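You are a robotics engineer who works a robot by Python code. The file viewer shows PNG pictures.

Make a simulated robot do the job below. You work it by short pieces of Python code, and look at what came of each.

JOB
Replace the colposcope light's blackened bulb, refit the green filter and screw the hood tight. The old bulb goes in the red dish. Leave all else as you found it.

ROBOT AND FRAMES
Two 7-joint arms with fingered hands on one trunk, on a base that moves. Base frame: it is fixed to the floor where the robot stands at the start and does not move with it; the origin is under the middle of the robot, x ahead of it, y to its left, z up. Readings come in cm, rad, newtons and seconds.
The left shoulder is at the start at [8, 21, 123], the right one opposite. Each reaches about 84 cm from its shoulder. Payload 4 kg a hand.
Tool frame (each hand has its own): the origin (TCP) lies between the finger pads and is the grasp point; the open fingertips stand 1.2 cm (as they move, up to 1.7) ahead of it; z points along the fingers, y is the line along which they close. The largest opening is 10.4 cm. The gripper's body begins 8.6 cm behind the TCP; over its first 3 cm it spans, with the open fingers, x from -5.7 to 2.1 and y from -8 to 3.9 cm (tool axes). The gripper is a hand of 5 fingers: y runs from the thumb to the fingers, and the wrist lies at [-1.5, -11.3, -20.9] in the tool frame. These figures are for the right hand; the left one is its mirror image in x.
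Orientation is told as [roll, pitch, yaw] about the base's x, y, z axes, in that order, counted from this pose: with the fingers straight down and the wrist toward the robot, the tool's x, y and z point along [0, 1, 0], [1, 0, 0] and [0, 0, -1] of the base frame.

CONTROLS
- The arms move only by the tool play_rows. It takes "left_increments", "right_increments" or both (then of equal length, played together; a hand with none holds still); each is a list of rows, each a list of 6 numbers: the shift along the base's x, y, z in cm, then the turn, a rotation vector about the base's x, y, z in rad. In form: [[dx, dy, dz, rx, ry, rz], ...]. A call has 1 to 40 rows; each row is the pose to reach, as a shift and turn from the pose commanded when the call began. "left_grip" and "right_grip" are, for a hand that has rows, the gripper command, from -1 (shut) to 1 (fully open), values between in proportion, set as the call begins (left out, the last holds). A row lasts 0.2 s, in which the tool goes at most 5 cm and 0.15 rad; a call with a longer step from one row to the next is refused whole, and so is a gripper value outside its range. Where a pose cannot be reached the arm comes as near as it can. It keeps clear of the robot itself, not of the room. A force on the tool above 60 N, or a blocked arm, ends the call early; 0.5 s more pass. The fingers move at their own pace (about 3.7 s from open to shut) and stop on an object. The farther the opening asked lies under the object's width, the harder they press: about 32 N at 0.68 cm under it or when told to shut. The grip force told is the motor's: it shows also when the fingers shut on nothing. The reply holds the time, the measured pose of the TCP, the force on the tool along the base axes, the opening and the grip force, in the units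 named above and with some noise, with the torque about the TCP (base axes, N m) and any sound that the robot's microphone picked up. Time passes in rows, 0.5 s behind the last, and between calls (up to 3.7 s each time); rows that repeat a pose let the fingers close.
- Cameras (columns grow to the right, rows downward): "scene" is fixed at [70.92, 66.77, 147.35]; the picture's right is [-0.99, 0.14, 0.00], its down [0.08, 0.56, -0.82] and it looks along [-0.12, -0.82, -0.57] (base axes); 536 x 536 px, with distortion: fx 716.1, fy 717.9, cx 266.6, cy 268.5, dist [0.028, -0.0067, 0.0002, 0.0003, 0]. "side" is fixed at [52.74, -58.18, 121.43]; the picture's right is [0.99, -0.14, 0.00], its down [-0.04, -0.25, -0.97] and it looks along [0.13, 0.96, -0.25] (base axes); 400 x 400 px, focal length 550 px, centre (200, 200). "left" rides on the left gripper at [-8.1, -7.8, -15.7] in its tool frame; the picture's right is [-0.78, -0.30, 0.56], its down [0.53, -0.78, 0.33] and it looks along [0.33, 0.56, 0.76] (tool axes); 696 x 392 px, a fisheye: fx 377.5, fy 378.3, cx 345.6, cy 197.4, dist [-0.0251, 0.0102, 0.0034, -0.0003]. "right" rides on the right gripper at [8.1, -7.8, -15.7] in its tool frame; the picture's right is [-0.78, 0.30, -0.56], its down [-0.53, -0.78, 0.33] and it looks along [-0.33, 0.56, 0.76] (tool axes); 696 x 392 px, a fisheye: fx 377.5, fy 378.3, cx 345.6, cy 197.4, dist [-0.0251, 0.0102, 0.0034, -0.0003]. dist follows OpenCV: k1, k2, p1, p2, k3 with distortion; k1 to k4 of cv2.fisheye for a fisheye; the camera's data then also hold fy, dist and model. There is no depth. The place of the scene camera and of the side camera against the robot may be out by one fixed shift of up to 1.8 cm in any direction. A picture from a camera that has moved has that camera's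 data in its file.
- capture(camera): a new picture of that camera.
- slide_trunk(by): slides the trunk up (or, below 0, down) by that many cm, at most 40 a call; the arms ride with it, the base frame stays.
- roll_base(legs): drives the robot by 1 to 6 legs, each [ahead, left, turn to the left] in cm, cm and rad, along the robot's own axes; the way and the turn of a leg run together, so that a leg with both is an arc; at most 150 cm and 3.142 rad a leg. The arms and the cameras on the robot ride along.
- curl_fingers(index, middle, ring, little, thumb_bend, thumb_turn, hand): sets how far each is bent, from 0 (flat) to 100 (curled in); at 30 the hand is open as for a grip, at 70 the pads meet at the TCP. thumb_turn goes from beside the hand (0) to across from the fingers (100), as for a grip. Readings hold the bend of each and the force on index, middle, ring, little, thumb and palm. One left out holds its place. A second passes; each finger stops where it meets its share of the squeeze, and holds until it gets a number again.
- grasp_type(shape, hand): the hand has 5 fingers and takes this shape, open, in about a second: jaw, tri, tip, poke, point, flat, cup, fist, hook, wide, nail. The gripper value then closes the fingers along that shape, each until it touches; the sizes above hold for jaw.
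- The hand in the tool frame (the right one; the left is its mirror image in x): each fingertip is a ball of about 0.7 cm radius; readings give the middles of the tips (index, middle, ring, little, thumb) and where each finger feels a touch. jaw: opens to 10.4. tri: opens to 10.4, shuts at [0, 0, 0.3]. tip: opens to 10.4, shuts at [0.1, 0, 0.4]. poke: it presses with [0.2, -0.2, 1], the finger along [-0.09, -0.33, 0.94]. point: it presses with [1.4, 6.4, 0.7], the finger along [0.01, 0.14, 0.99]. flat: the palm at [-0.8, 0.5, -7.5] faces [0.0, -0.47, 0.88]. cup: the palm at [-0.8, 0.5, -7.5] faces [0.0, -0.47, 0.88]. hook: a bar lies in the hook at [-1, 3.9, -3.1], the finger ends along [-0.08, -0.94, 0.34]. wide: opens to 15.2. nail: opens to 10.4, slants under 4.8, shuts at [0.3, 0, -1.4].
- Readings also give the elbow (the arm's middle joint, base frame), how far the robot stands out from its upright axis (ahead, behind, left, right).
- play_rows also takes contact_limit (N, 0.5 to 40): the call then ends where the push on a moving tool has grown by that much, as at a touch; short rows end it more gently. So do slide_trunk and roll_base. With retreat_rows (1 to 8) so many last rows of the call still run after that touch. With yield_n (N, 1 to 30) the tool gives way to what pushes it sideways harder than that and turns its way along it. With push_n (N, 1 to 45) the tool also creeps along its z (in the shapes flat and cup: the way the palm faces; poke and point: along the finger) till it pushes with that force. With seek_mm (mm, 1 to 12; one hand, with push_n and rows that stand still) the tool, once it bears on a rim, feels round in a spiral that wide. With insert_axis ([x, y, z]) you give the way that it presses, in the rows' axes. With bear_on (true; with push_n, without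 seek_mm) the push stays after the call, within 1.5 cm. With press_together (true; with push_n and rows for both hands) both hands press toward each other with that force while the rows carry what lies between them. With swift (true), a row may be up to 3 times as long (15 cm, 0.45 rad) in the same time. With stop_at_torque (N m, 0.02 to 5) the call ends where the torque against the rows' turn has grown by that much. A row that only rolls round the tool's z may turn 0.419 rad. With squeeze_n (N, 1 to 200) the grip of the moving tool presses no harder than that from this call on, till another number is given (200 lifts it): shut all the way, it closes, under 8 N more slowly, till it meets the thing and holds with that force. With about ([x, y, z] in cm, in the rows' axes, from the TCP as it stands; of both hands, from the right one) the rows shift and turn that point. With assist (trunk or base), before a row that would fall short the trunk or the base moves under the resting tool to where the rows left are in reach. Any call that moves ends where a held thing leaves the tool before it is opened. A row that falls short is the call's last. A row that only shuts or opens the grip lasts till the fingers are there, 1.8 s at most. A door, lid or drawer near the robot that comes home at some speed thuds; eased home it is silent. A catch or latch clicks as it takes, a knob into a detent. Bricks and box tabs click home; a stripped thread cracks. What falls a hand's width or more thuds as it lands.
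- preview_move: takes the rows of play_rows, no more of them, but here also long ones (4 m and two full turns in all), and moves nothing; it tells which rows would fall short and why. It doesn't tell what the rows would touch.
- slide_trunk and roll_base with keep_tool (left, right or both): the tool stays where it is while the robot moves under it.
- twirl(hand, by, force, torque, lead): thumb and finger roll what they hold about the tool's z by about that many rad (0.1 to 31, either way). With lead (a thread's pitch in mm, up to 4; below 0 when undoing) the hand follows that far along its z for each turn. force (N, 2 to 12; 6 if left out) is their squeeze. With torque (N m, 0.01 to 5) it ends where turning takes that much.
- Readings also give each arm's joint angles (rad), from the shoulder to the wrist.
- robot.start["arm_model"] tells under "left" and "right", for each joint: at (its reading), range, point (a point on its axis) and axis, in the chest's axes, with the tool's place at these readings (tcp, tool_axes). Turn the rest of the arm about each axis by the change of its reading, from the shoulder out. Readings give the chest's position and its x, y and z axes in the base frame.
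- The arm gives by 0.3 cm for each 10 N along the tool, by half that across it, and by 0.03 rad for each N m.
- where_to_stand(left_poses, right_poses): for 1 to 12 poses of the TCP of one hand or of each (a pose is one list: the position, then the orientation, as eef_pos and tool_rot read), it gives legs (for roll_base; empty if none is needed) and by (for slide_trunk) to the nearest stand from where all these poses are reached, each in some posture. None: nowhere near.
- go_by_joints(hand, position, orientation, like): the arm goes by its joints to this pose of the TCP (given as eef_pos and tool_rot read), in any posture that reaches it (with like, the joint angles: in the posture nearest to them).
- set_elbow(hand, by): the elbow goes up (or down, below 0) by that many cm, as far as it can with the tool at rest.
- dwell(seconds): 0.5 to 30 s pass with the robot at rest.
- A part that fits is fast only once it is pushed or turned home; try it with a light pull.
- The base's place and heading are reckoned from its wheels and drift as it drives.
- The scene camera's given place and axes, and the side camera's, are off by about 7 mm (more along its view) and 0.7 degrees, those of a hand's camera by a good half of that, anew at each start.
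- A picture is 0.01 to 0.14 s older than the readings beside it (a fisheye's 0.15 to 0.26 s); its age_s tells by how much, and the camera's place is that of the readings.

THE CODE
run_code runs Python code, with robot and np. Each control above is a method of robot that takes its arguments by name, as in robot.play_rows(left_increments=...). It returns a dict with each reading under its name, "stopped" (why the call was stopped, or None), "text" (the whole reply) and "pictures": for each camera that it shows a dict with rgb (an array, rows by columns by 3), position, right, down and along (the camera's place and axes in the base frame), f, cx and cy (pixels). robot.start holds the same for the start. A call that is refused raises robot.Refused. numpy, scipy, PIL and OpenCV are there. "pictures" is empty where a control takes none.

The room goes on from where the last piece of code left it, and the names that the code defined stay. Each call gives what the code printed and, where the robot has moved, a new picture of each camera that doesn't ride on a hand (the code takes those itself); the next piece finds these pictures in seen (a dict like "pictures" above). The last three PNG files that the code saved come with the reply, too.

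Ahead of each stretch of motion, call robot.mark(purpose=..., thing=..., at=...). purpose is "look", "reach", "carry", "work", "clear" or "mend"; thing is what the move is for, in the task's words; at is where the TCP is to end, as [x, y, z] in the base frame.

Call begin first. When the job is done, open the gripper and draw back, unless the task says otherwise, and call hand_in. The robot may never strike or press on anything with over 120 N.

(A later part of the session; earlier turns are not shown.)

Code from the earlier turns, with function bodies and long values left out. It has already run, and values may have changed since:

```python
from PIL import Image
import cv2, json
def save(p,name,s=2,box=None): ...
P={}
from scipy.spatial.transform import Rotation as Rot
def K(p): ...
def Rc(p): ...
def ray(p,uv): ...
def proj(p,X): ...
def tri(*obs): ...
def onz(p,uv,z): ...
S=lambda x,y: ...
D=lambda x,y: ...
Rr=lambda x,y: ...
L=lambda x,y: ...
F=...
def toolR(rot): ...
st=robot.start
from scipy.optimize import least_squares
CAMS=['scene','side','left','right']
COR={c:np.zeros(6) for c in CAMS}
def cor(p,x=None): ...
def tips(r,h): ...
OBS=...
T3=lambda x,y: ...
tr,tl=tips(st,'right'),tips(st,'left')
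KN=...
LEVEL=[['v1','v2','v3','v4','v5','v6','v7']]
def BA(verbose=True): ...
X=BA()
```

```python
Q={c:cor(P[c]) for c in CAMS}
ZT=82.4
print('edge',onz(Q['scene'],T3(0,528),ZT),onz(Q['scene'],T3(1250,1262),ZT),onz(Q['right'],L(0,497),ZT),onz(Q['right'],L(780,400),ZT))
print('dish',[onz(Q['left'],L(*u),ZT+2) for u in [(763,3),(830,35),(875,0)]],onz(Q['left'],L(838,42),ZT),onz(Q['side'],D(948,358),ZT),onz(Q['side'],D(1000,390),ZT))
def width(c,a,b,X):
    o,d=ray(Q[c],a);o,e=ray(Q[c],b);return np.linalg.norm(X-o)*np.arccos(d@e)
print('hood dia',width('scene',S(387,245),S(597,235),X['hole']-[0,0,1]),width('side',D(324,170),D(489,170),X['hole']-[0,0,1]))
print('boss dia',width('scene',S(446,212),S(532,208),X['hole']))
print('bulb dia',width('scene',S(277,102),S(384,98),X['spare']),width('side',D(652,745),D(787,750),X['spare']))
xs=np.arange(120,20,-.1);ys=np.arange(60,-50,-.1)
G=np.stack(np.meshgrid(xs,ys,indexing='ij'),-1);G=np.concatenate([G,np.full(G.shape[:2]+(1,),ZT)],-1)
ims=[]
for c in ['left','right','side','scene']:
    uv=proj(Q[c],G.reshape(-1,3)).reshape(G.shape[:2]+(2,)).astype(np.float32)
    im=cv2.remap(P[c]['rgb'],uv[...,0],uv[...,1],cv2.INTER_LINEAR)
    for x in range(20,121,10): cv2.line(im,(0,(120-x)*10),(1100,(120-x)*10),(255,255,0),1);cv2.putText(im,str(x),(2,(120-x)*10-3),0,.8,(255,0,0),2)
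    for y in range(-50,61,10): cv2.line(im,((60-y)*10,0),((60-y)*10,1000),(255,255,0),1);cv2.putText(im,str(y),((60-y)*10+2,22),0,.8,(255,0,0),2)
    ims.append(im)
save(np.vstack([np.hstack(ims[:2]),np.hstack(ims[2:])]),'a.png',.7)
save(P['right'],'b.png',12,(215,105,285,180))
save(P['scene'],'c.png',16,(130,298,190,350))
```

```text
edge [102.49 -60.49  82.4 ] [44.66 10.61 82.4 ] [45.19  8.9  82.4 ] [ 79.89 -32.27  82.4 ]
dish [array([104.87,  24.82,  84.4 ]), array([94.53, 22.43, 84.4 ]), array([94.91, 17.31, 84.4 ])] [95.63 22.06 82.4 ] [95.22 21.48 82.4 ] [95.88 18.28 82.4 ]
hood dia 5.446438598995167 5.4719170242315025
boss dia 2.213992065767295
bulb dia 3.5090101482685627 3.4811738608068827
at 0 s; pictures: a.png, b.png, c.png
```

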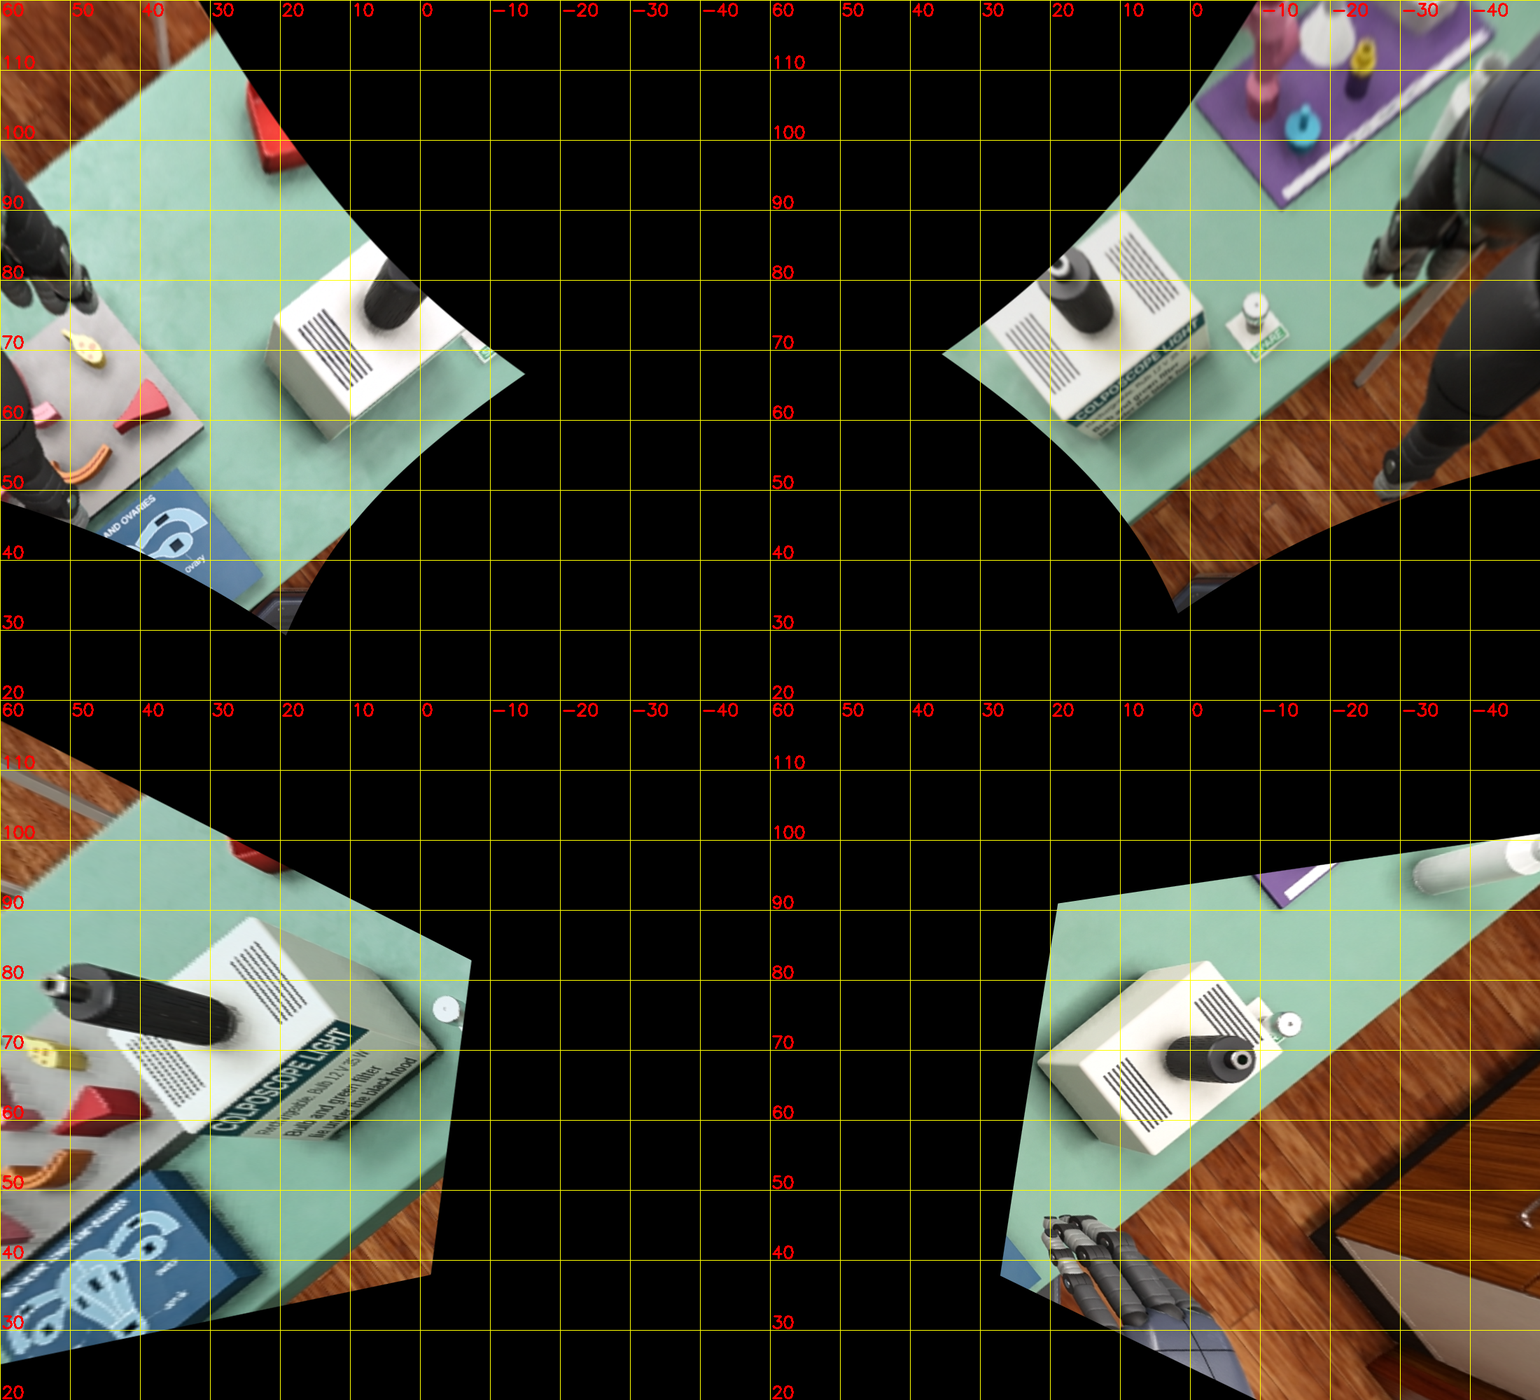

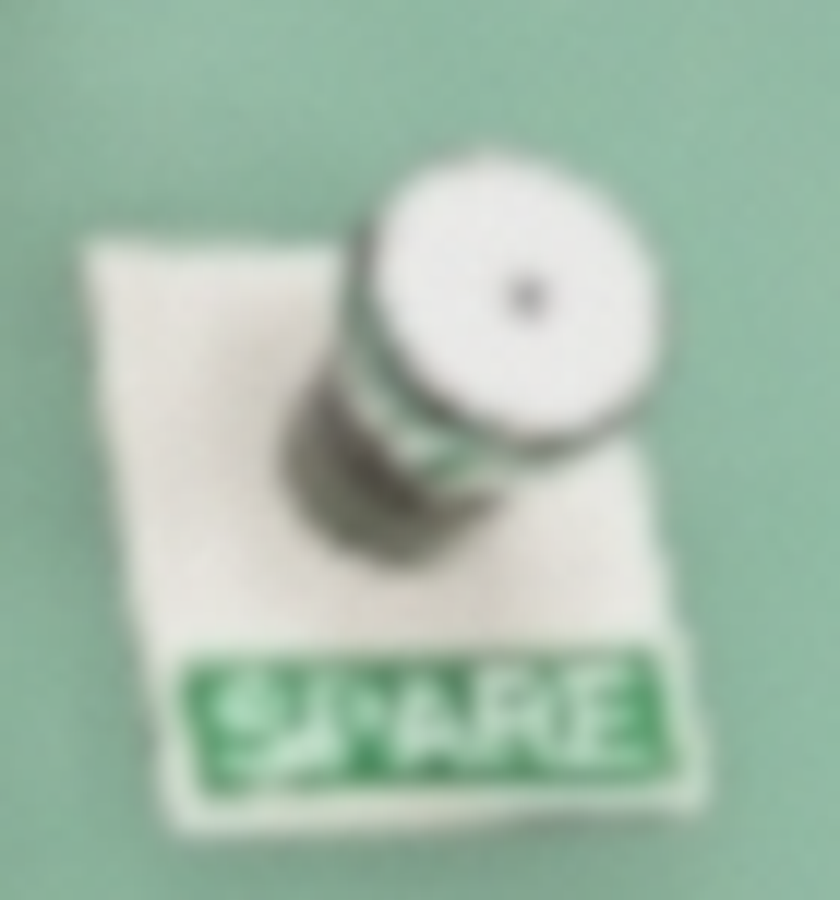

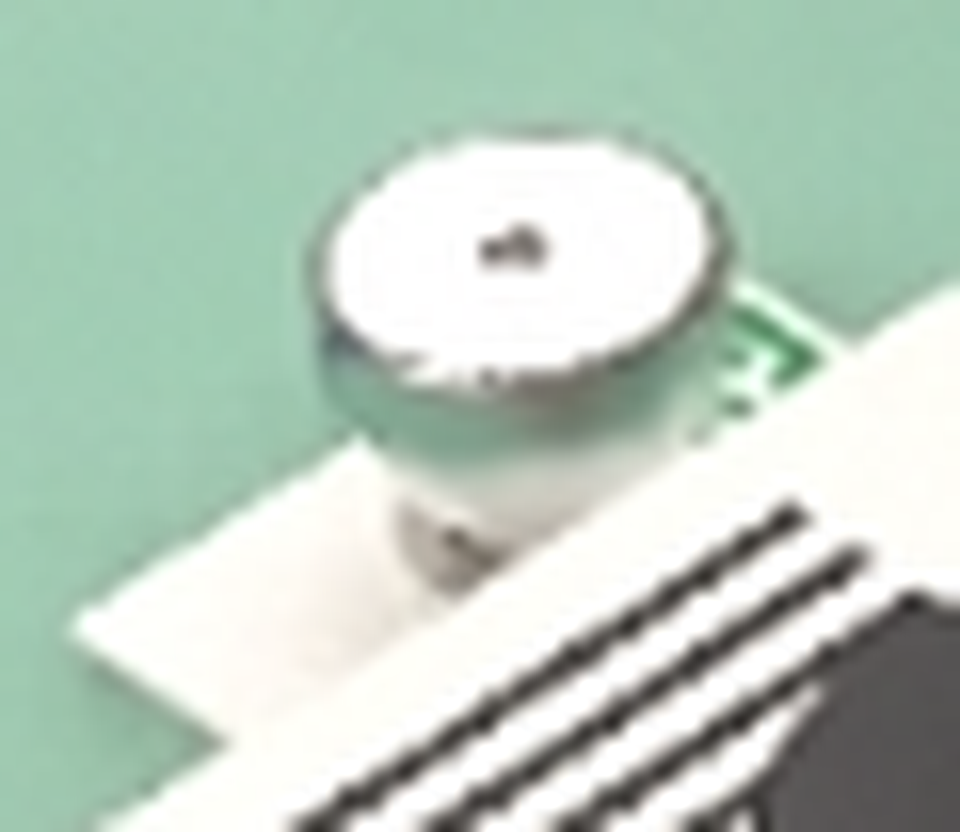

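```python
H=0.686
n_=np.array([np.cos(H),np.sin(H),0]);l_=np.array([-np.sin(H),np.cos(H),0])
def UV(p): p=np.array(p,float);return np.array([p@n_,p@l_,p[2]]).round(1)
def W(u,v,z): return u*n_+v*l_+[0,0,z]
print('cabinet',[UV(onz(Q['scene'],T3(*u),0)) for u in [(1100,848),(1308,690),(1390,725),(1465,680),(0,325)]])
print('leg',UV(onz(Q['right'],L(630,512),0)))
print('edge',UV([44.66,10.61,0]),UV([79.89,-32.27,0]),'hood',UV(X['hole']),'spare',UV(X['spare']),'dish',UV([101,18,0]))
hp=[69.16,9.68,94.5]
print(robot.where_to_stand(right_poses=[hp+[0,0,H],hp+[0,0,H+1],hp+[0,0,H+2],[73.5,-9.2,86,0,0,H],[101,18,87,0,0,H]],left_poses=[[63,17,92,0,0,H-1]]))
AM=st['arm_model']
def fk(h,q,full=False):
    m=AM[h];R=np.eye(3);t=np.zeros(3);pts=[]
    for i in range(7):
        a=np.array(m['axis'][i]);a/=np.linalg.norm(a);p=np.array(m['point'][i]);pts.append(R@p+t)
        Ri=Rot.from_rotvec(a*(q[i]-m['at'][i])).as_matrix();t=t+R@(p-Ri@p);R=R@Ri
    out=R@np.array(m['tcp'])+t,R@np.array(m['tool_axes']).T
    return out+(pts,) if full else out
def ik(h,p,R,q0):
    rg=np.array(AM[h]['range'])
    q0=np.clip(q0,rg[:,0]+.031,rg[:,1]-.031)
    def f(q):
        a,b=fk(h,q);return np.concatenate([a-p,30*Rot.from_matrix(b@R.T).as_rotvec(),.2*(q-q0)])
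    s=least_squares(f,q0,bounds=(rg[:,0]+.03,rg[:,1]-.03));return s.x,np.linalg.norm(s.fun[:6])
for (bu,bv,bz) in [(14,-34,133),(16,-34,138)]:
    print(bu,bv,bz);b=np.array([bu,bv,bz])
    q=np.array(AM['right']['at'])
    for y in [0,-.5,-1,0,.5,1,1.5,2,2.5,3]:
        q,e=ik('right',UV(hp)-b,toolR([0,0,y]),q);print(y,q.round(2),round(e,2),(fk('right',q,1)[2][3]+b).round(0))
    for nm,p,r in [('spare',UV([73.5,-9.2,86]),[0,0,0]),('dish',UV([100,18.5,87]),[0,0,0]),('dish',UV([100,18.5,87]),[0,-.3,0])]:
        q,e=ik('right',p-b,toolR(r),np.array(AM['right']['at']));print(nm,q.round(2),round(e,2))
```

```text
cabinet [array([ -73.3, -101.2,    0. ]), array([-118.6, -101.3,    0. ]), array([-118.2,  -89.5,    0. ]), array([-133.9,  -87.6,    0. ]), array([ -71.3, -330.6,    0. ])]
leg [  44.2 -110.1    0. ]
edge [ 41.3 -20.1   0. ] [ 41.4 -75.6   0. ] hood [ 59.6 -36.3  97.2] spare [ 51.  -53.7  86.4] dish [ 89.6 -50.1   0. ]
{'stopped': None, 'text': 'legs: [[37.5, 0.0, 0.0], [0.0, 0.0, 0.524]]\nby: 0.0', 'legs': [[37.5, 0.0, 0.0], [0.0, 0.0, 0.524]], 'by': 0.0, 'pictures': {}}
14 -34 133
0 [-0.61  0.21  0.04  1.71 -0.35 -1.37  0.54] 0.0 [ 25. -53. 103.]
-0.5 [-0.72  0.33  0.03  1.57 -0.6  -1.61  1.08] 0.0 [ 28. -50. 104.]
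-1 [-0.79  0.5   0.09  1.33 -0.71 -1.86  1.52] 0.0 [ 30. -46. 106.]
0 [-0.64  0.21  0.07  1.71 -0.35 -1.37  0.54] 0.0 [ 25. -52. 103.]
0.5 [-0.5   0.19  0.12  1.73  0.05 -1.28 -0.12] 0.0 [ 25. -53. 103.]
1 [-0.37  0.28  0.14  1.62  0.4  -1.43 -0.74] 0.0 [ 28. -52. 104.]
1.5 [-0.27  0.44  0.11  1.41  0.58 -1.67 -1.22] 0.0 [ 32. -52. 105.]
2 [-0.22  0.62  0.02  1.14  0.65 -1.87 -1.64] 0.0 [ 37. -52. 108.]
2.5 [-0.15  0.8  -0.27  0.87  0.77 -1.98 -2.  ] 0.0 [ 42. -53. 111.]
3 [-0.11  1.01 -0.82  0.64  1.12 -1.98 -2.35] 0.0 [ 46. -54. 116.]
spare [-0.22 -0.35  0.16  1.9  -0.   -0.91  0.09] 0.0
dish [-0.09  1.11  0.2   0.06 -0.29 -0.51  0.14] 1.61
dish [-0.14  0.88  0.27  0.33 -0.37 -0.26  0.18] 0.01
16 -34 138
0 [-0.61  0.1  -0.01  1.66 -0.38 -1.23  0.65] 0.0 [ 24. -55. 108.]
-0.5 [-0.72  0.23 -0.02  1.51 -0.6  -1.52  1.21] 0.0 [ 27. -52. 108.]
-1 [-0.79  0.41  0.04  1.28 -0.66 -1.78  1.65] 0.0 [ 31. -48. 110.]
0 [-0.67  0.1   0.06  1.66 -0.38 -1.22  0.64] 0.0 [ 24. -54. 108.]
0.5 [-0.55  0.07  0.13  1.68  0.05 -1.11 -0.09] 0.0 [ 24. -55. 108.]
1 [-0.42  0.17  0.18  1.58  0.42 -1.28 -0.79] 0.0 [ 26. -54. 108.]
1.5 [-0.31  0.34  0.15  1.38  0.57 -1.55 -1.3 ] 0.0 [ 31. -52. 109.]
2 [-0.25  0.52  0.06  1.13  0.61 -1.78 -1.71] 0.0 [ 36. -52. 111.]
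2.5 [-0.25  0.7  -0.07  0.86  0.59 -1.92 -2.1 ] 0.0 [ 41. -51. 114.]
3 [-0.24  0.85 -0.41  0.64  0.7  -1.98 -2.46] 0.0 [ 45. -51. 117.]
spare [-0.21 -0.42  0.13  1.77 -0.02 -0.71  0.12] 0.01
dish [-0.09  1.02  0.19  0.06 -0.3  -0.42  0.17] 2.06
dish [-0.12  0.88  0.25  0.16 -0.81 -0.11  0.63] 0.06
at 0 s; pictures: scene, side
```

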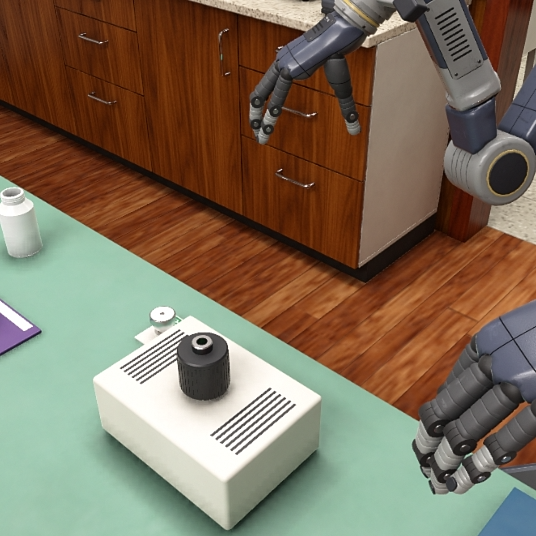

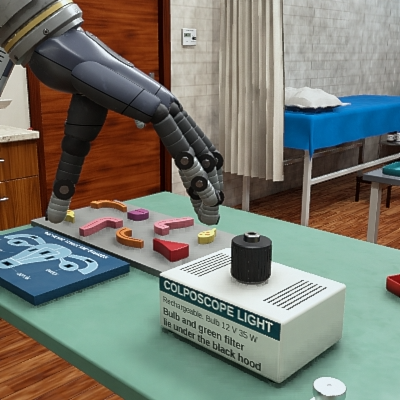

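```python
def show(r,h='right'):
    print('t',r.get('time'),'stopped',r['stopped'])
    for l in r['text'].split('\n'):
        o='left' if h=='right' else ('right' if h=='left' else '##')
        if l.startswith(o+'_') or l.startswith(('chest axes','stands out','time','trunk travel')): continue
        print('  ',l)
def cap(*cs):
    out={}
    for c in cs or CAMS:
        r=robot.capture(camera=c);out[c]=r['pictures'][c];out[c]['cam']=c
    return out
tg=W(15,-28,0)[:2]-[.1,.35];th=H+.004
V=np.array([[np.sin(th),-(1-np.cos(th))],[1-np.cos(th),np.sin(th)]])/th
a=np.linalg.solve(V,tg)
robot.mark(purpose='reach',thing='colposcope light',at=list(W(68,-43.4,108.3)))
r=robot.roll_base(legs=[[a[0],a[1],th]]);show(r,'both')
r1=r;P1=cap()
save(P1['left'],'left.png',2);save(P1['right'],'right.png',2)
```

```text
t 2.4 stopped None
   left_eef_pos: [44.11, 47.42, 108.86]
   left_tool_rot: [-0.003, 0.0, 0.692]
   left_wrist_force: [0.8, 0.9, 0.7]
   left_ft_torque: [0.0, 0.01, 0.03]
   left_opening: 10.39
   left_grasp_force: 0.1
   left_shape: jaw
   left_bend: [30.0, 30.0, 30.0, 30.0, 30.0, 97.0]
   left_finger forces: [0.0, 0.0, 0.0, 0.1, 0.0, 0.0]
   left_fingertips: [[-0.61, 5.83, 0.33], [1.07, 5.89, 0.38], [2.78, 6.05, 0.04], [4.29, 5.73, -1.93], [0.06, -5.9, 0.26]]
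   left_joint angles: [0.6, 0.895, -0.117, 1.761, 0.429, -2.018, -0.185]
   left_elbow: [27.62, 30.45, 102.8]
   right_eef_pos: [79.75, 10.01, 108.31]
   right_tool_rot: [-0.001, -0.001, 0.692]
   right_wrist_force: [-0.1, 0.1, 0.3]
   right_ft_torque: [-0.01, 0.0, 0.04]
   right_opening: 10.4
   right_grasp_force: 0.1
   right_shape: jaw
   right_bend: [30.0, 30.0, 30.0, 30.0, 30.0, 97.0]
   right_finger forces: [0.0, 0.0, 0.0, 0.0, 0.0, 0.0]
   right_fingertips: [[0.59, 5.85, 0.27], [-1.16, 5.83, 0.43], [-2.79, 5.93, 0.03], [-4.28, 5.7, -1.85], [-0.01, -5.92, 0.22]]
   right_joint angles: [-0.307, 0.878, 0.234, 1.791, -0.26, -1.983, -0.091]
   right_elbow: [60.28, -4.8, 102.2]
   robot x, y, heading: [28.85, -12.38, 0.698]
   chest position: [29.23, -11.9, 123.04]
at 2 s; pictures: scene, side, left.png, right.png
```

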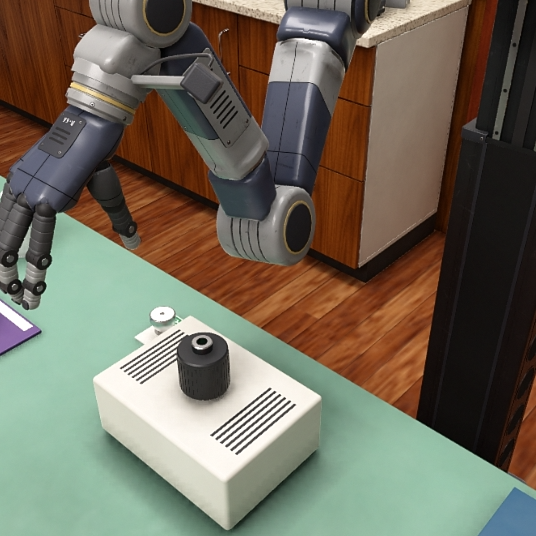

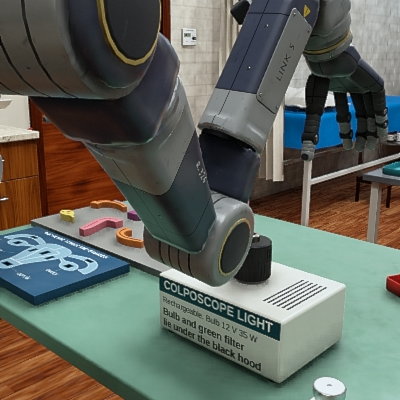

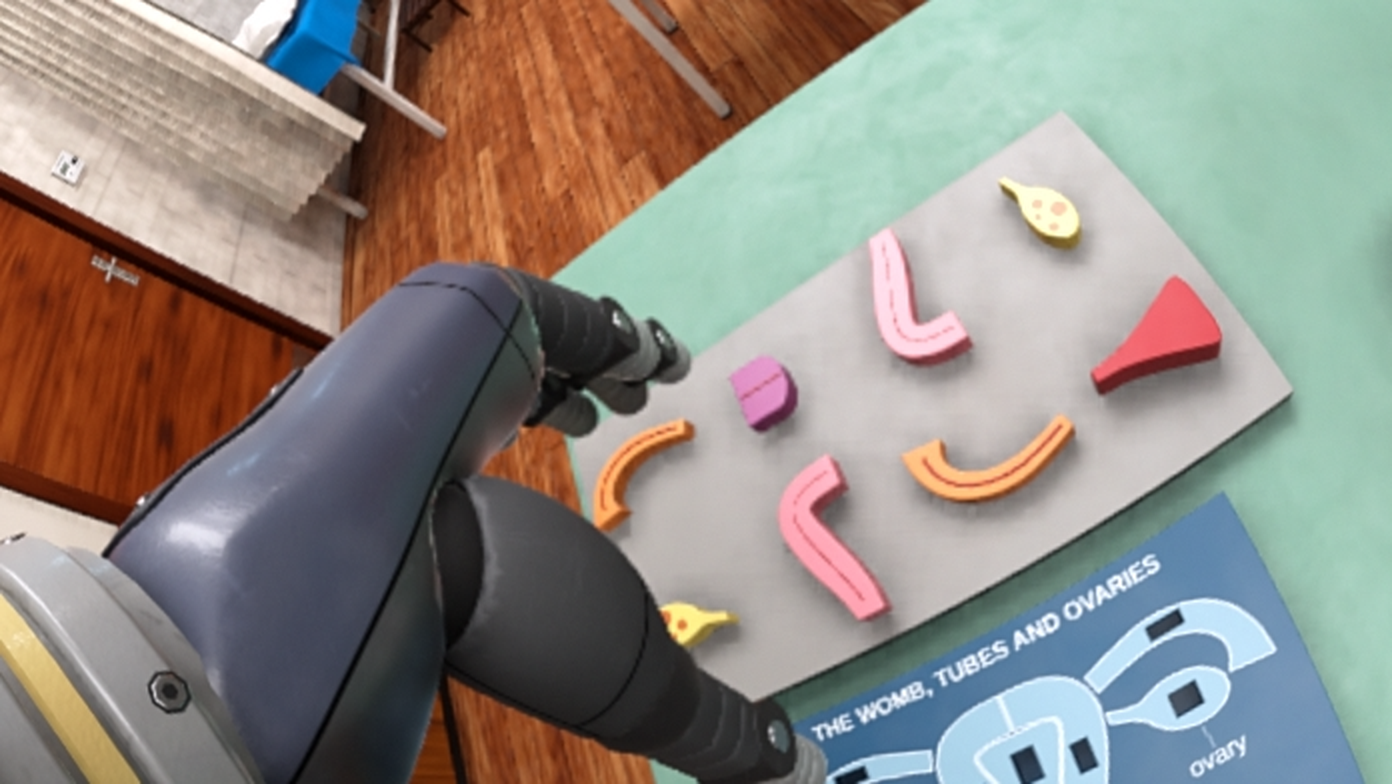

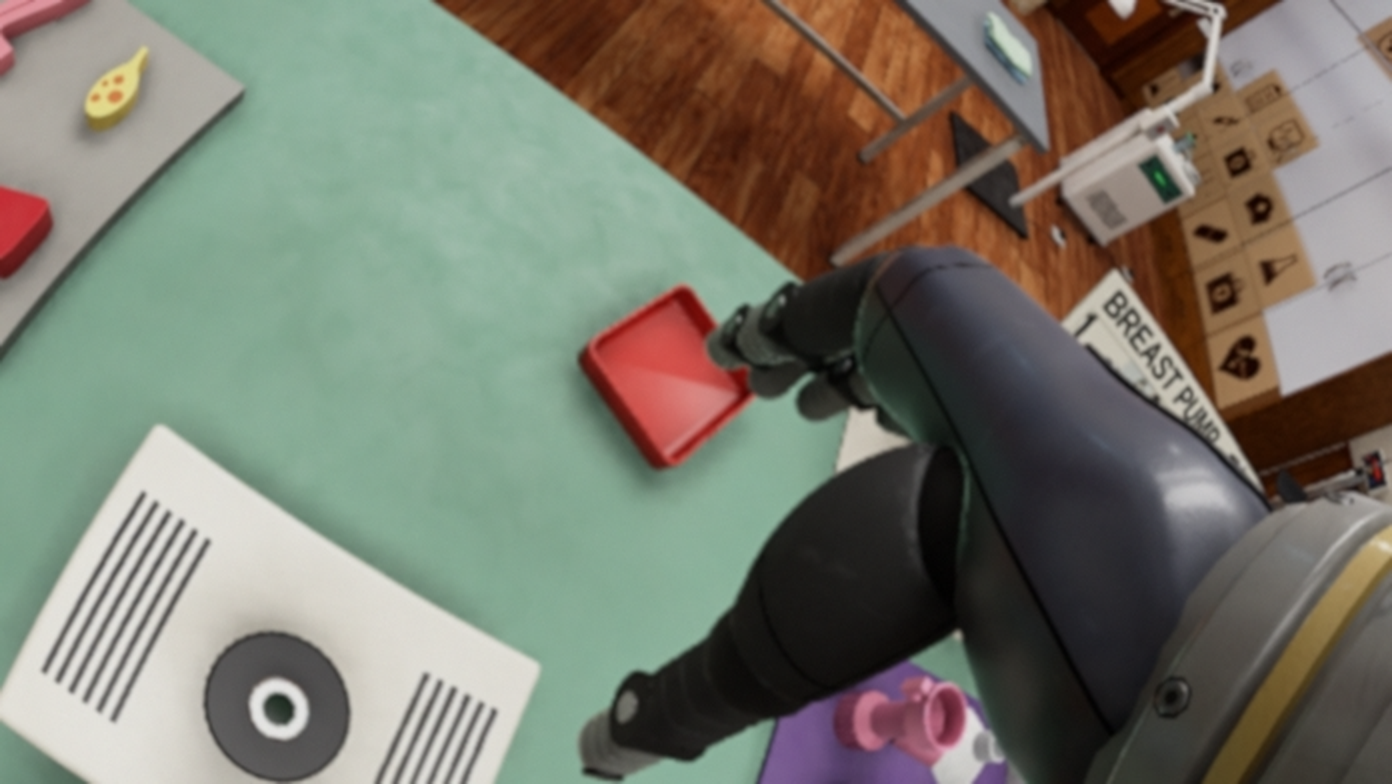

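```python
def zoom(p,name,box,s,marks=None,circles=None):
    im=np.array(Image.fromarray(p['rgb']).crop(box).resize((int((box[2]-box[0])*s),int((box[3]-box[1])*s)),Image.BICUBIC))
    q=cor(p)
    for Xm in (marks if marks is not None else []):
        u=(proj(q,Xm)+.5-box[:2])*s;cv2.circle(im,(int(u[0]),int(u[1])),3,(255,0,0),-1)
    for c,rad in circles or []:
        t=np.linspace(0,2*np.pi,36,endpoint=False)
        for u in (proj(q,np.array(c)+rad*np.c_[np.cos(t),np.sin(t),0*t])+.5-box[:2])*s: cv2.circle(im,(int(u[0]),int(u[1])),2,(255,255,0),-1)
    if name: Image.fromarray(im).save(name)
    return im
def Z(box,s): return lambda x,y:(box[0]+x/s-.5,box[1]+y/s-.5)
zoom(P1['right'],'a.png',(0,200,340,392),4,[X[k] for k in X])
zoom(P1['scene'],'b.png',(0,190,170,330),6,tips(r1,'right'))
zoom(P1['side'],'c.png',(290,100,400,180),9,tips(r1,'right'));
```

```text
at 2 s; pictures: a.png, b.png, c.png
```

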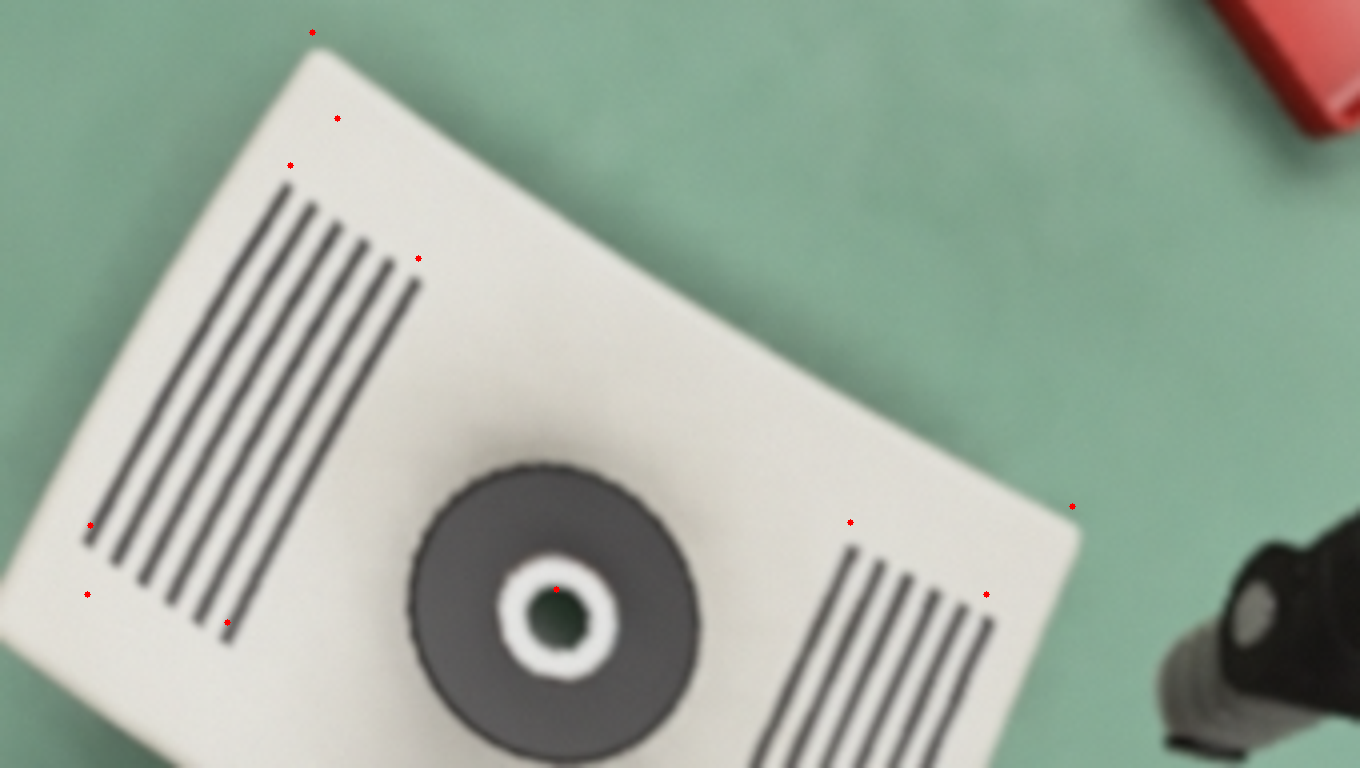

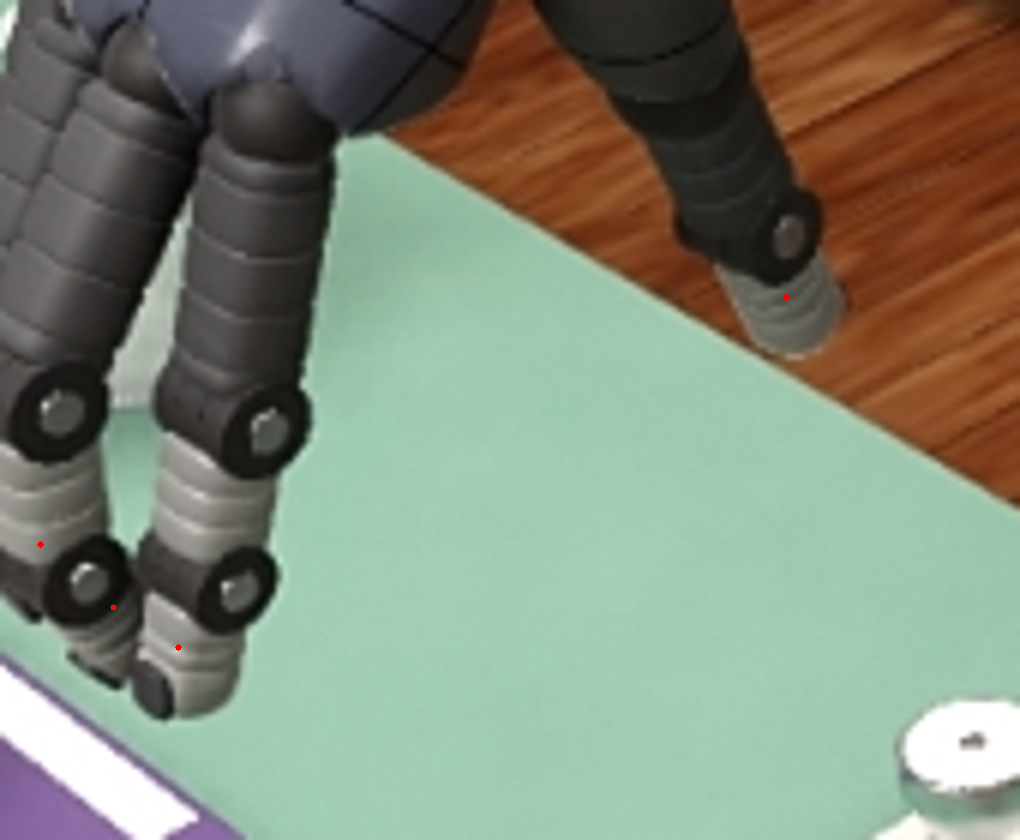

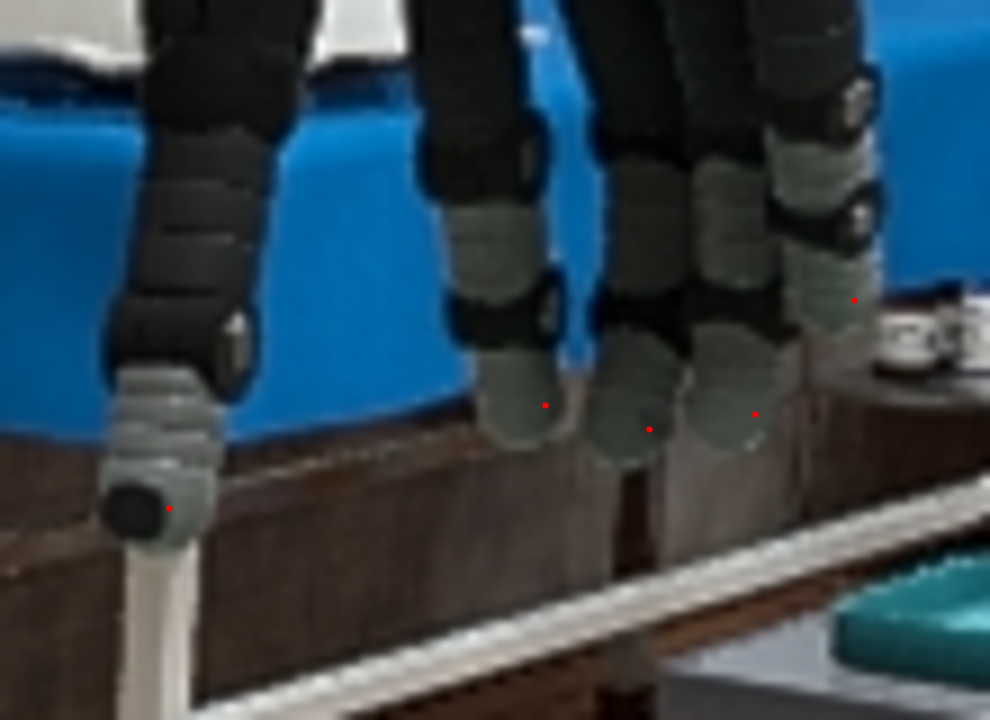

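```python
for c in ['left','right']: P[c]['old']=True
KN=[k+(k[1]['cam'] in('scene','side') or True,) for k in KN]   # all were taken before the drive
DR=np.zeros(3);PIV=np.array([29.,-12,0])
def drift(Xw,d): return Rot.from_rotvec([0,0,d[2]]).apply(np.array(Xw)-PIV)+PIV+[d[0],d[1],0]
def cor(p,x=None,d=None):
    x=COR[p['cam']] if x is None else x; d=DR if d is None else d
    R0=Rc(p); R=R0@Rot.from_rotvec(x[3:]).as_matrix(); pos=np.array(p['position'])+R0@x[:3]
    if p.get('old') or p['cam'] in('scene','side'): pos=drift(pos,d);R=Rot.from_rotvec([0,0,d[2]]).as_matrix()@R
    q=dict(p); q['position']=pos; q['right'],q['down'],q['along']=R.T; return q
za=Z((0,200),4);zb=Z((0,190),6);zc=Z((290,100),9)
for n,u,s in [('hole',(557,617),.5),('v1',(88,544),.5),('v2',(288,184),.5),('v3',(226,641),.5),('v4',(418,279),.5),('v6',(990,619),.5),('v7',(854,546),.5),('BL',(319,48),1),('BR',(1079,531),1)]: OBS.append((n,P1['right'],za(*u),s))
OBS+=[('gB',P1['right'],L(245,89),1),('gB',P1['left'],L(1062,111),1),('gF',P1['left'],L(1293,390),1),('gF',P['left'],L(976,433),1),
('bl',P1['left'],L(1224,492),1),('bl',P['left'],L(967,555),1),('bl',P['side'],T3(388,790),1),
('d1',P1['right'],L(583,354),1.5),('d1',P['left'],L(832,35),1.5)]
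t1=tips(r1,'right')
KN+=[(t1[4],P1['scene'],zb(795,310),1.,False),(t1[0],P1['scene'],zb(188,670),1.,False),(t1[4],P1['side'],zc(162,502),1.,False),(t1[0],P1['side'],zc(522,405),1.,False),(t1[1],P1['side'],zc(630,425),1.,False),(t1[2],P1['side'],zc(730,410),1.,False)]
def BA(verbose=True):
    global DR
    names=sorted({o[0] for o in OBS})
    X0=[tri(*[(cor(o[1]),o[2]) for o in OBS if o[0]==n])[0] for n in names]
    def res(x):
        C={c:x[6*i:6*i+6] for i,c in enumerate(CAMS)}; sh=x[24:27]; d=x[27:30]; X=dict(zip(names,x[30:].reshape(-1,3))); r=[];ch={}
        def cc(p):
            if id(p) not in ch: ch[id(p)]=cor(p,C[p['cam']],d)
            return ch[id(p)]
        for n,p,uv,s in OBS: r+=list((proj(cc(p),X[n])-uv)/s)
        for Xk,p,uv,s,old in KN: r+=list((proj(cc(p),drift(Xk,d) if old else Xk)-uv)/s)
        for c in ['scene','side']: r+=list((C[c][:3]-Rc(P[c]).T@sh)/np.array([.4,.4,.7]))+list(C[c][3:]/.008)
        for c in ['left','right']: r+=list(C[c][:3]/.25)+list(C[c][3:]/.005)
        r+=list(sh/1.)+list(d/np.array([.5,.5,.01]))
        for g in LEVEL:
            z=np.array([X[n][2] for n in g]); r+=list((z-z.mean())/.02)
        return np.array(r)
    x0=np.concatenate([COR[c] for c in CAMS]+[np.zeros(3),DR]+X0)
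    s=least_squares(res,x0,loss='soft_l1',x_scale='jac',max_nfev=40)
    for i,c in enumerate(CAMS): COR[c]=s.x[6*i:6*i+6]
    DR=s.x[27:30]
    X=dict(zip(names,s.x[30:].reshape(-1,3).round(2)))
    sd=np.sqrt(np.diag(np.linalg.inv(s.jac.T@s.jac)))[30:].reshape(-1,3).round(2)
    if verbose:
        print('cost',s.cost,'n',len(s.fun),'drift',DR)
        for c in CAMS: print(c,COR[c].round(3))
        for n,d in zip(names,sd): print(n,X[n],d)
        f=s.fun
        for i,o in enumerate(OBS+KN):
            if np.hypot(*f[2*i:2*i+2])>1.8: print('res',o[0],o[1]['cam'],f[2*i:2*i+2].round(1))
    return X
X=BA()
q=cor(P1['right'])
print([onz(q,L(*u),84.4) for u in [(580,355),(685,283),(665,470),(672,375)]])
print([onz(q,za(*u),96.2) for u in [(408,605),(700,625),(545,461),(565,766)]])
```

```text
cost 23.529378279643687 n 211 drift [-0.26610793 -0.08895245 -0.00787832]
scene [-0.153  0.612  0.862 -0.017  0.006  0.006]
side [ 0.276  0.895  0.059 -0.007 -0.003 -0.006]
left [-0.231 -0.114  0.353  0.002 -0.003  0.004]
right [ 0.045  0.355  0.251  0.004 -0.006 -0.003]
BL [68.38 21.88 90.47] [0.09 0.1  0.13]
BLb [68.37 21.91 82.83] [0.2  0.27 0.43]
BR [81.33  5.82 90.44] [0.1  0.11 0.13]
FL [57.01 12.66 90.6 ] [0.11 0.13 0.12]
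FLb [57.1  12.61 82.39] [0.17 0.19 0.23]
FR [69.87 -3.28 90.62] [0.12 0.12 0.12]
FRb [69.95 -3.46 82.71] [0.25 0.29 0.35]
bl [52.88 34.12 83.91] [0.13 0.13 0.24]
cardBR [ 77.44 -10.13  82.4 ] [0.27 0.3  0.38]
d1 [95.31 21.42 83.5 ] [0.54 0.22 0.64]
gB [77.92 45.55 83.28] [0.2  0.2  0.29]
gF [58.97 30.41 83.26] [0.39 0.13 0.96]
hole [69.15  9.23 97.15] [0.07 0.07 0.07]
spare [73.43 -9.71 86.28] [0.12 0.1  0.11]
v1 [59.99 13.48 90.73] [0.08 0.08 0.08]
v2 [66.99 19.12 90.74] [0.07 0.07 0.08]
v3 [62.19 10.73 90.74] [0.08 0.08 0.08]
v4 [69.18 16.37 90.73] [0.07 0.07 0.08]
v5 [71.28 -0.61 90.74] [0.09 0.09 0.08]
v6 [78.3   4.95 90.74] [0.08 0.08 0.08]
v7 [76.12  7.74 90.73] [0.07 0.08 0.08]
res FL left [-2.1 -1.6]
res v2 side [-1.8  0.8]
[array([94.42, 21.11, 84.4 ]), array([105.31,  24.34,  84.4 ]), array([96.96, 12.31, 84.4 ]), array([100.68,  18.08,  84.4 ])]
[array([66.7 , 10.29, 96.2 ]), array([71.55,  8.08, 96.2 ]), array([70.11, 11.75, 96.2 ]), array([68.1 ,  6.73, 96.2 ])]
at 2 s; pictures: none, as the robot has not moved
```

```python
AX=np.array([69.15,9.23])
robot.mark(purpose='reach',thing='hood',at=[69.15,9.23,94.6])
r=robot.slide_trunk(by=10,keep_tool='right');show(r)
r=robot.grasp_type(shape='tri',hand='right');show(r)
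cur=np.array(r['right_eef_pos']);y0=r['right_tool_rot'][2]
d=list(np.r_[AX,94.6]-cur)
print(robot.preview_move(right_increments=[d+[0,0,H+y-y0] for y in [-1,-.5,0,.5,1,1.5,2,2.2]])['text'])
```

```text
t 4.5 stopped None
   right_eef_pos: [79.82, 10.01, 108.08]
   right_tool_rot: [0.0, 0.003, 0.692]
   right_wrist_force: [0.0, -0.1, -0.1]
   right_ft_torque: [0.04, 0.01, -0.04]
   right_opening: 10.4
   right_grasp_force: 0.1
   right_shape: jaw
   right_bend: [30.0, 30.0, 30.0, 30.0, 30.0, 97.0]
   right_finger forces: [0.0, 0.0, 0.0, 0.1, 0.0, 0.0]
   right_fingertips: [[0.59, 5.85, 0.27], [-1.16, 5.83, 0.43], [-2.79, 5.93, 0.03], [-4.28, 5.7, -1.85], [-0.01, -5.92, 0.22]]
   right_joint angles: [-0.346, 0.574, 0.281, 1.805, -0.187, -1.703, -0.031]
   right_elbow: [55.83, -10.51, 106.71]
   robot x, y, heading: [28.87, -12.39, 0.698]
   chest position: [29.27, -12.01, 132.98]
t 5.5 stopped None
   right_eef_pos: [79.82, 10.02, 108.17]
   right_tool_rot: [-0.002, 0.001, 0.692]
   right_wrist_force: [-0.4, 0.7, 0.2]
   right_ft_torque: [0.0, 0.0, 0.01]
   right_opening: 10.23
   right_grasp_force: 0.2
   right_shape: tri
   right_bend: [31.0, 30.0, 93.0, 93.0, 30.0, 97.0]
   right_finger forces: [0.1, 0.0, 0.0, 0.0, 0.1, 0.0]
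   right_fingertips: [[0.84, 5.79, 0.25], [-0.88, 5.92, 0.41], [-2.6, -0.68, -5.26], [-3.58, -0.91, -5.58], [-0.01, -5.92, 0.22]]
   right_joint angles: [-0.346, 0.576, 0.281, 1.806, -0.188, -1.705, -0.031]
   right_elbow: [55.58, -10.34, 106.83]
   robot x, y, heading: [28.87, -12.39, 0.698]
   chest position: [29.27, -12.0, 132.98]
every row is in reach
right fingertips at the last pose, as now bent (base frame): [[63.3, 9.7, 94.5], [63.7, 11.4, 94.4], [70.5, 11.4, 100.1], [70.9, 12.3, 100.4], [74.9, 7.6, 94.6]]
at 5 s; pictures: scene, side
```

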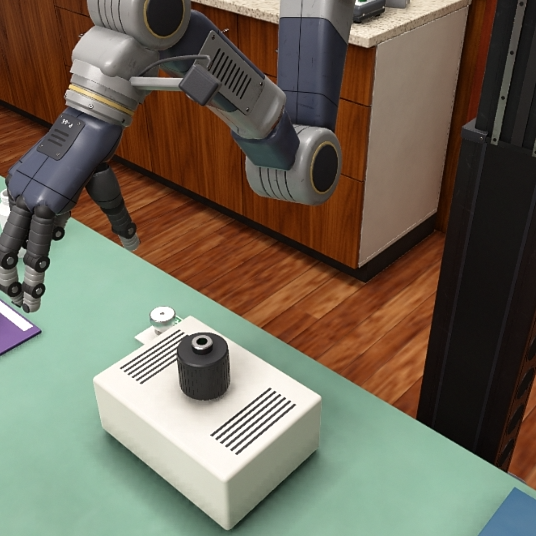

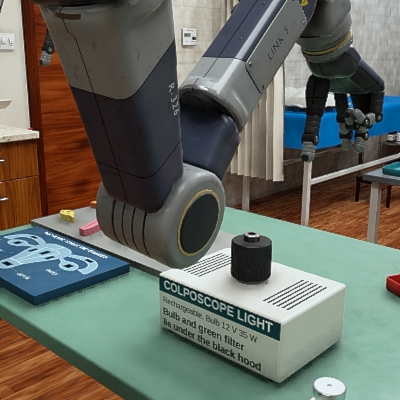

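```python
from scipy.ndimage import gaussian_filter1d
def G_(w): return float(np.clip(w/10.4*2-1,-1,1))
def now(h='right'):
    return np.array(r[h+'_eef_pos']),np.array(r[h+'_tool_rot'])
def rows_to(wps,rot=None,h='right',v=3.0,w=.13,blend=1.5,rspan=(0,1)):
    p0,e0=now(h);pts=np.vstack([p0]+[np.array(x,float) for x in wps])
    s=np.r_[0,np.cumsum(np.linalg.norm(np.diff(pts,axis=0),axis=1))]+np.arange(len(pts))*1e-6;Ls=s[-1]
    ss=np.linspace(0,Ls,400);c=np.c_[[np.interp(ss,s,pts[:,i]) for i in range(3)]].T
    if len(wps)>1:
        e=np.vstack([2*c[0]-c[:0:-1],c,2*c[-1]-c[-2::-1]]);c=gaussian_filter1d(e,blend/Ls*400,axis=0)[399:799]
    rv=np.zeros(3) if rot is None else (Rot.from_euler('xyz',rot)*Rot.from_euler('xyz',e0).inv()).as_rotvec()
    for n in range(2,41):
        t=np.arange(n)+.5;sp=np.minimum(1,np.minimum(t,n-t)/2.5);u=np.cumsum(sp)/sp.sum()
        pp=np.c_[[np.interp(u*Ls,ss,c[:,i]) for i in range(3)]].T-p0
        rr=np.outer(np.clip((u-rspan[0])/(rspan[1]-rspan[0]),0,1),rv);R_=np.c_[pp,rr];d=np.diff(np.vstack([np.zeros(6),R_]),axis=0)
        if np.linalg.norm(d[:,:3],axis=1).max()<=v and np.linalg.norm(d[:,3:],axis=1).max()<=w: break
    return R_.round(4).tolist()
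def brief(r,h='right'):
    print('t',r['time'],'STOP' if r['stopped'] else '',r['stopped'] or '','pos',r[h+'_eef_pos'],'rot',r[h+'_tool_rot'],'F',r[h+'_wrist_force'],'T',r[h+'_ft_torque'],'open',r[h+'_opening'],'gf',r[h+'_grasp_force'],'ff',r[h+'_finger forces'])
    for l in r['text'].split('\n'):
        if l.startswith(('left_','chest','stands out','time','trunk travel','robot x')) or l.split(':')[0][6:] in('eef_pos','tool_rot','wrist_force','ft_torque','opening','grasp_force','shape','bend','finger forces','fingertips','joint angles','elbow'): continue
        print('    ',l)
def play(rows,grip=None,**k):
    global r
    if grip is not None: k['right_grip']=grip
    r=robot.play_rows(right_increments=rows,**k);brief(r);return r
def go(wps,rot=None,grip=None,v=3.,w=.13,blend=1.5,rspan=(0,1),**k): return play(rows_to(wps,rot,v=v,w=w,blend=blend,rspan=rspan),grip,**k)
go([np.r_[AX,101.5],np.r_[AX,94.8]],[0,0,H-.9],grip=G_(8),rspan=(0,.85),v=2.5)
print(r['right_fingertips'],r['right_joint angles'])
r2=r;P2=cap()
zoom(P2['right'],'a.png',(0,0,696,392),2,list(tips(r,'right'))+[X[k] for k in X],[(np.r_[AX,96.1],2.72)])
zoom(P2['scene'],'b.png',(130,270,290,420),6,tips(r,'right'))
zoom(P2['side'],'c.png',(190,180,320,300),7,tips(r,'right'));
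```

```text
t 8.7   pos [69.3, 9.11, 94.98] rot [-0.002, -0.004, -0.213] F [-0.5, -0.1, 0.5] T [0.01, 0.03, -0.02] open 7.95 gf 0.1 ff [0.0, 0.0, 0.1, 0.1, 0.0, 0.0]
     right joints allow a turn about the tool's z of: [2.269, -4.887]
[[0.78, 4.64, 0.34], [-0.85, 4.74, 0.45], [-2.54, -0.77, -5.6], [-3.61, -0.77, -6.18], [-0.02, -4.69, 0.37]] [-0.759, 0.297, 0.178, 1.632, -0.719, -1.791, 1.279]
at 9 s; pictures: scene, side, a.png, b.png, c.png
```

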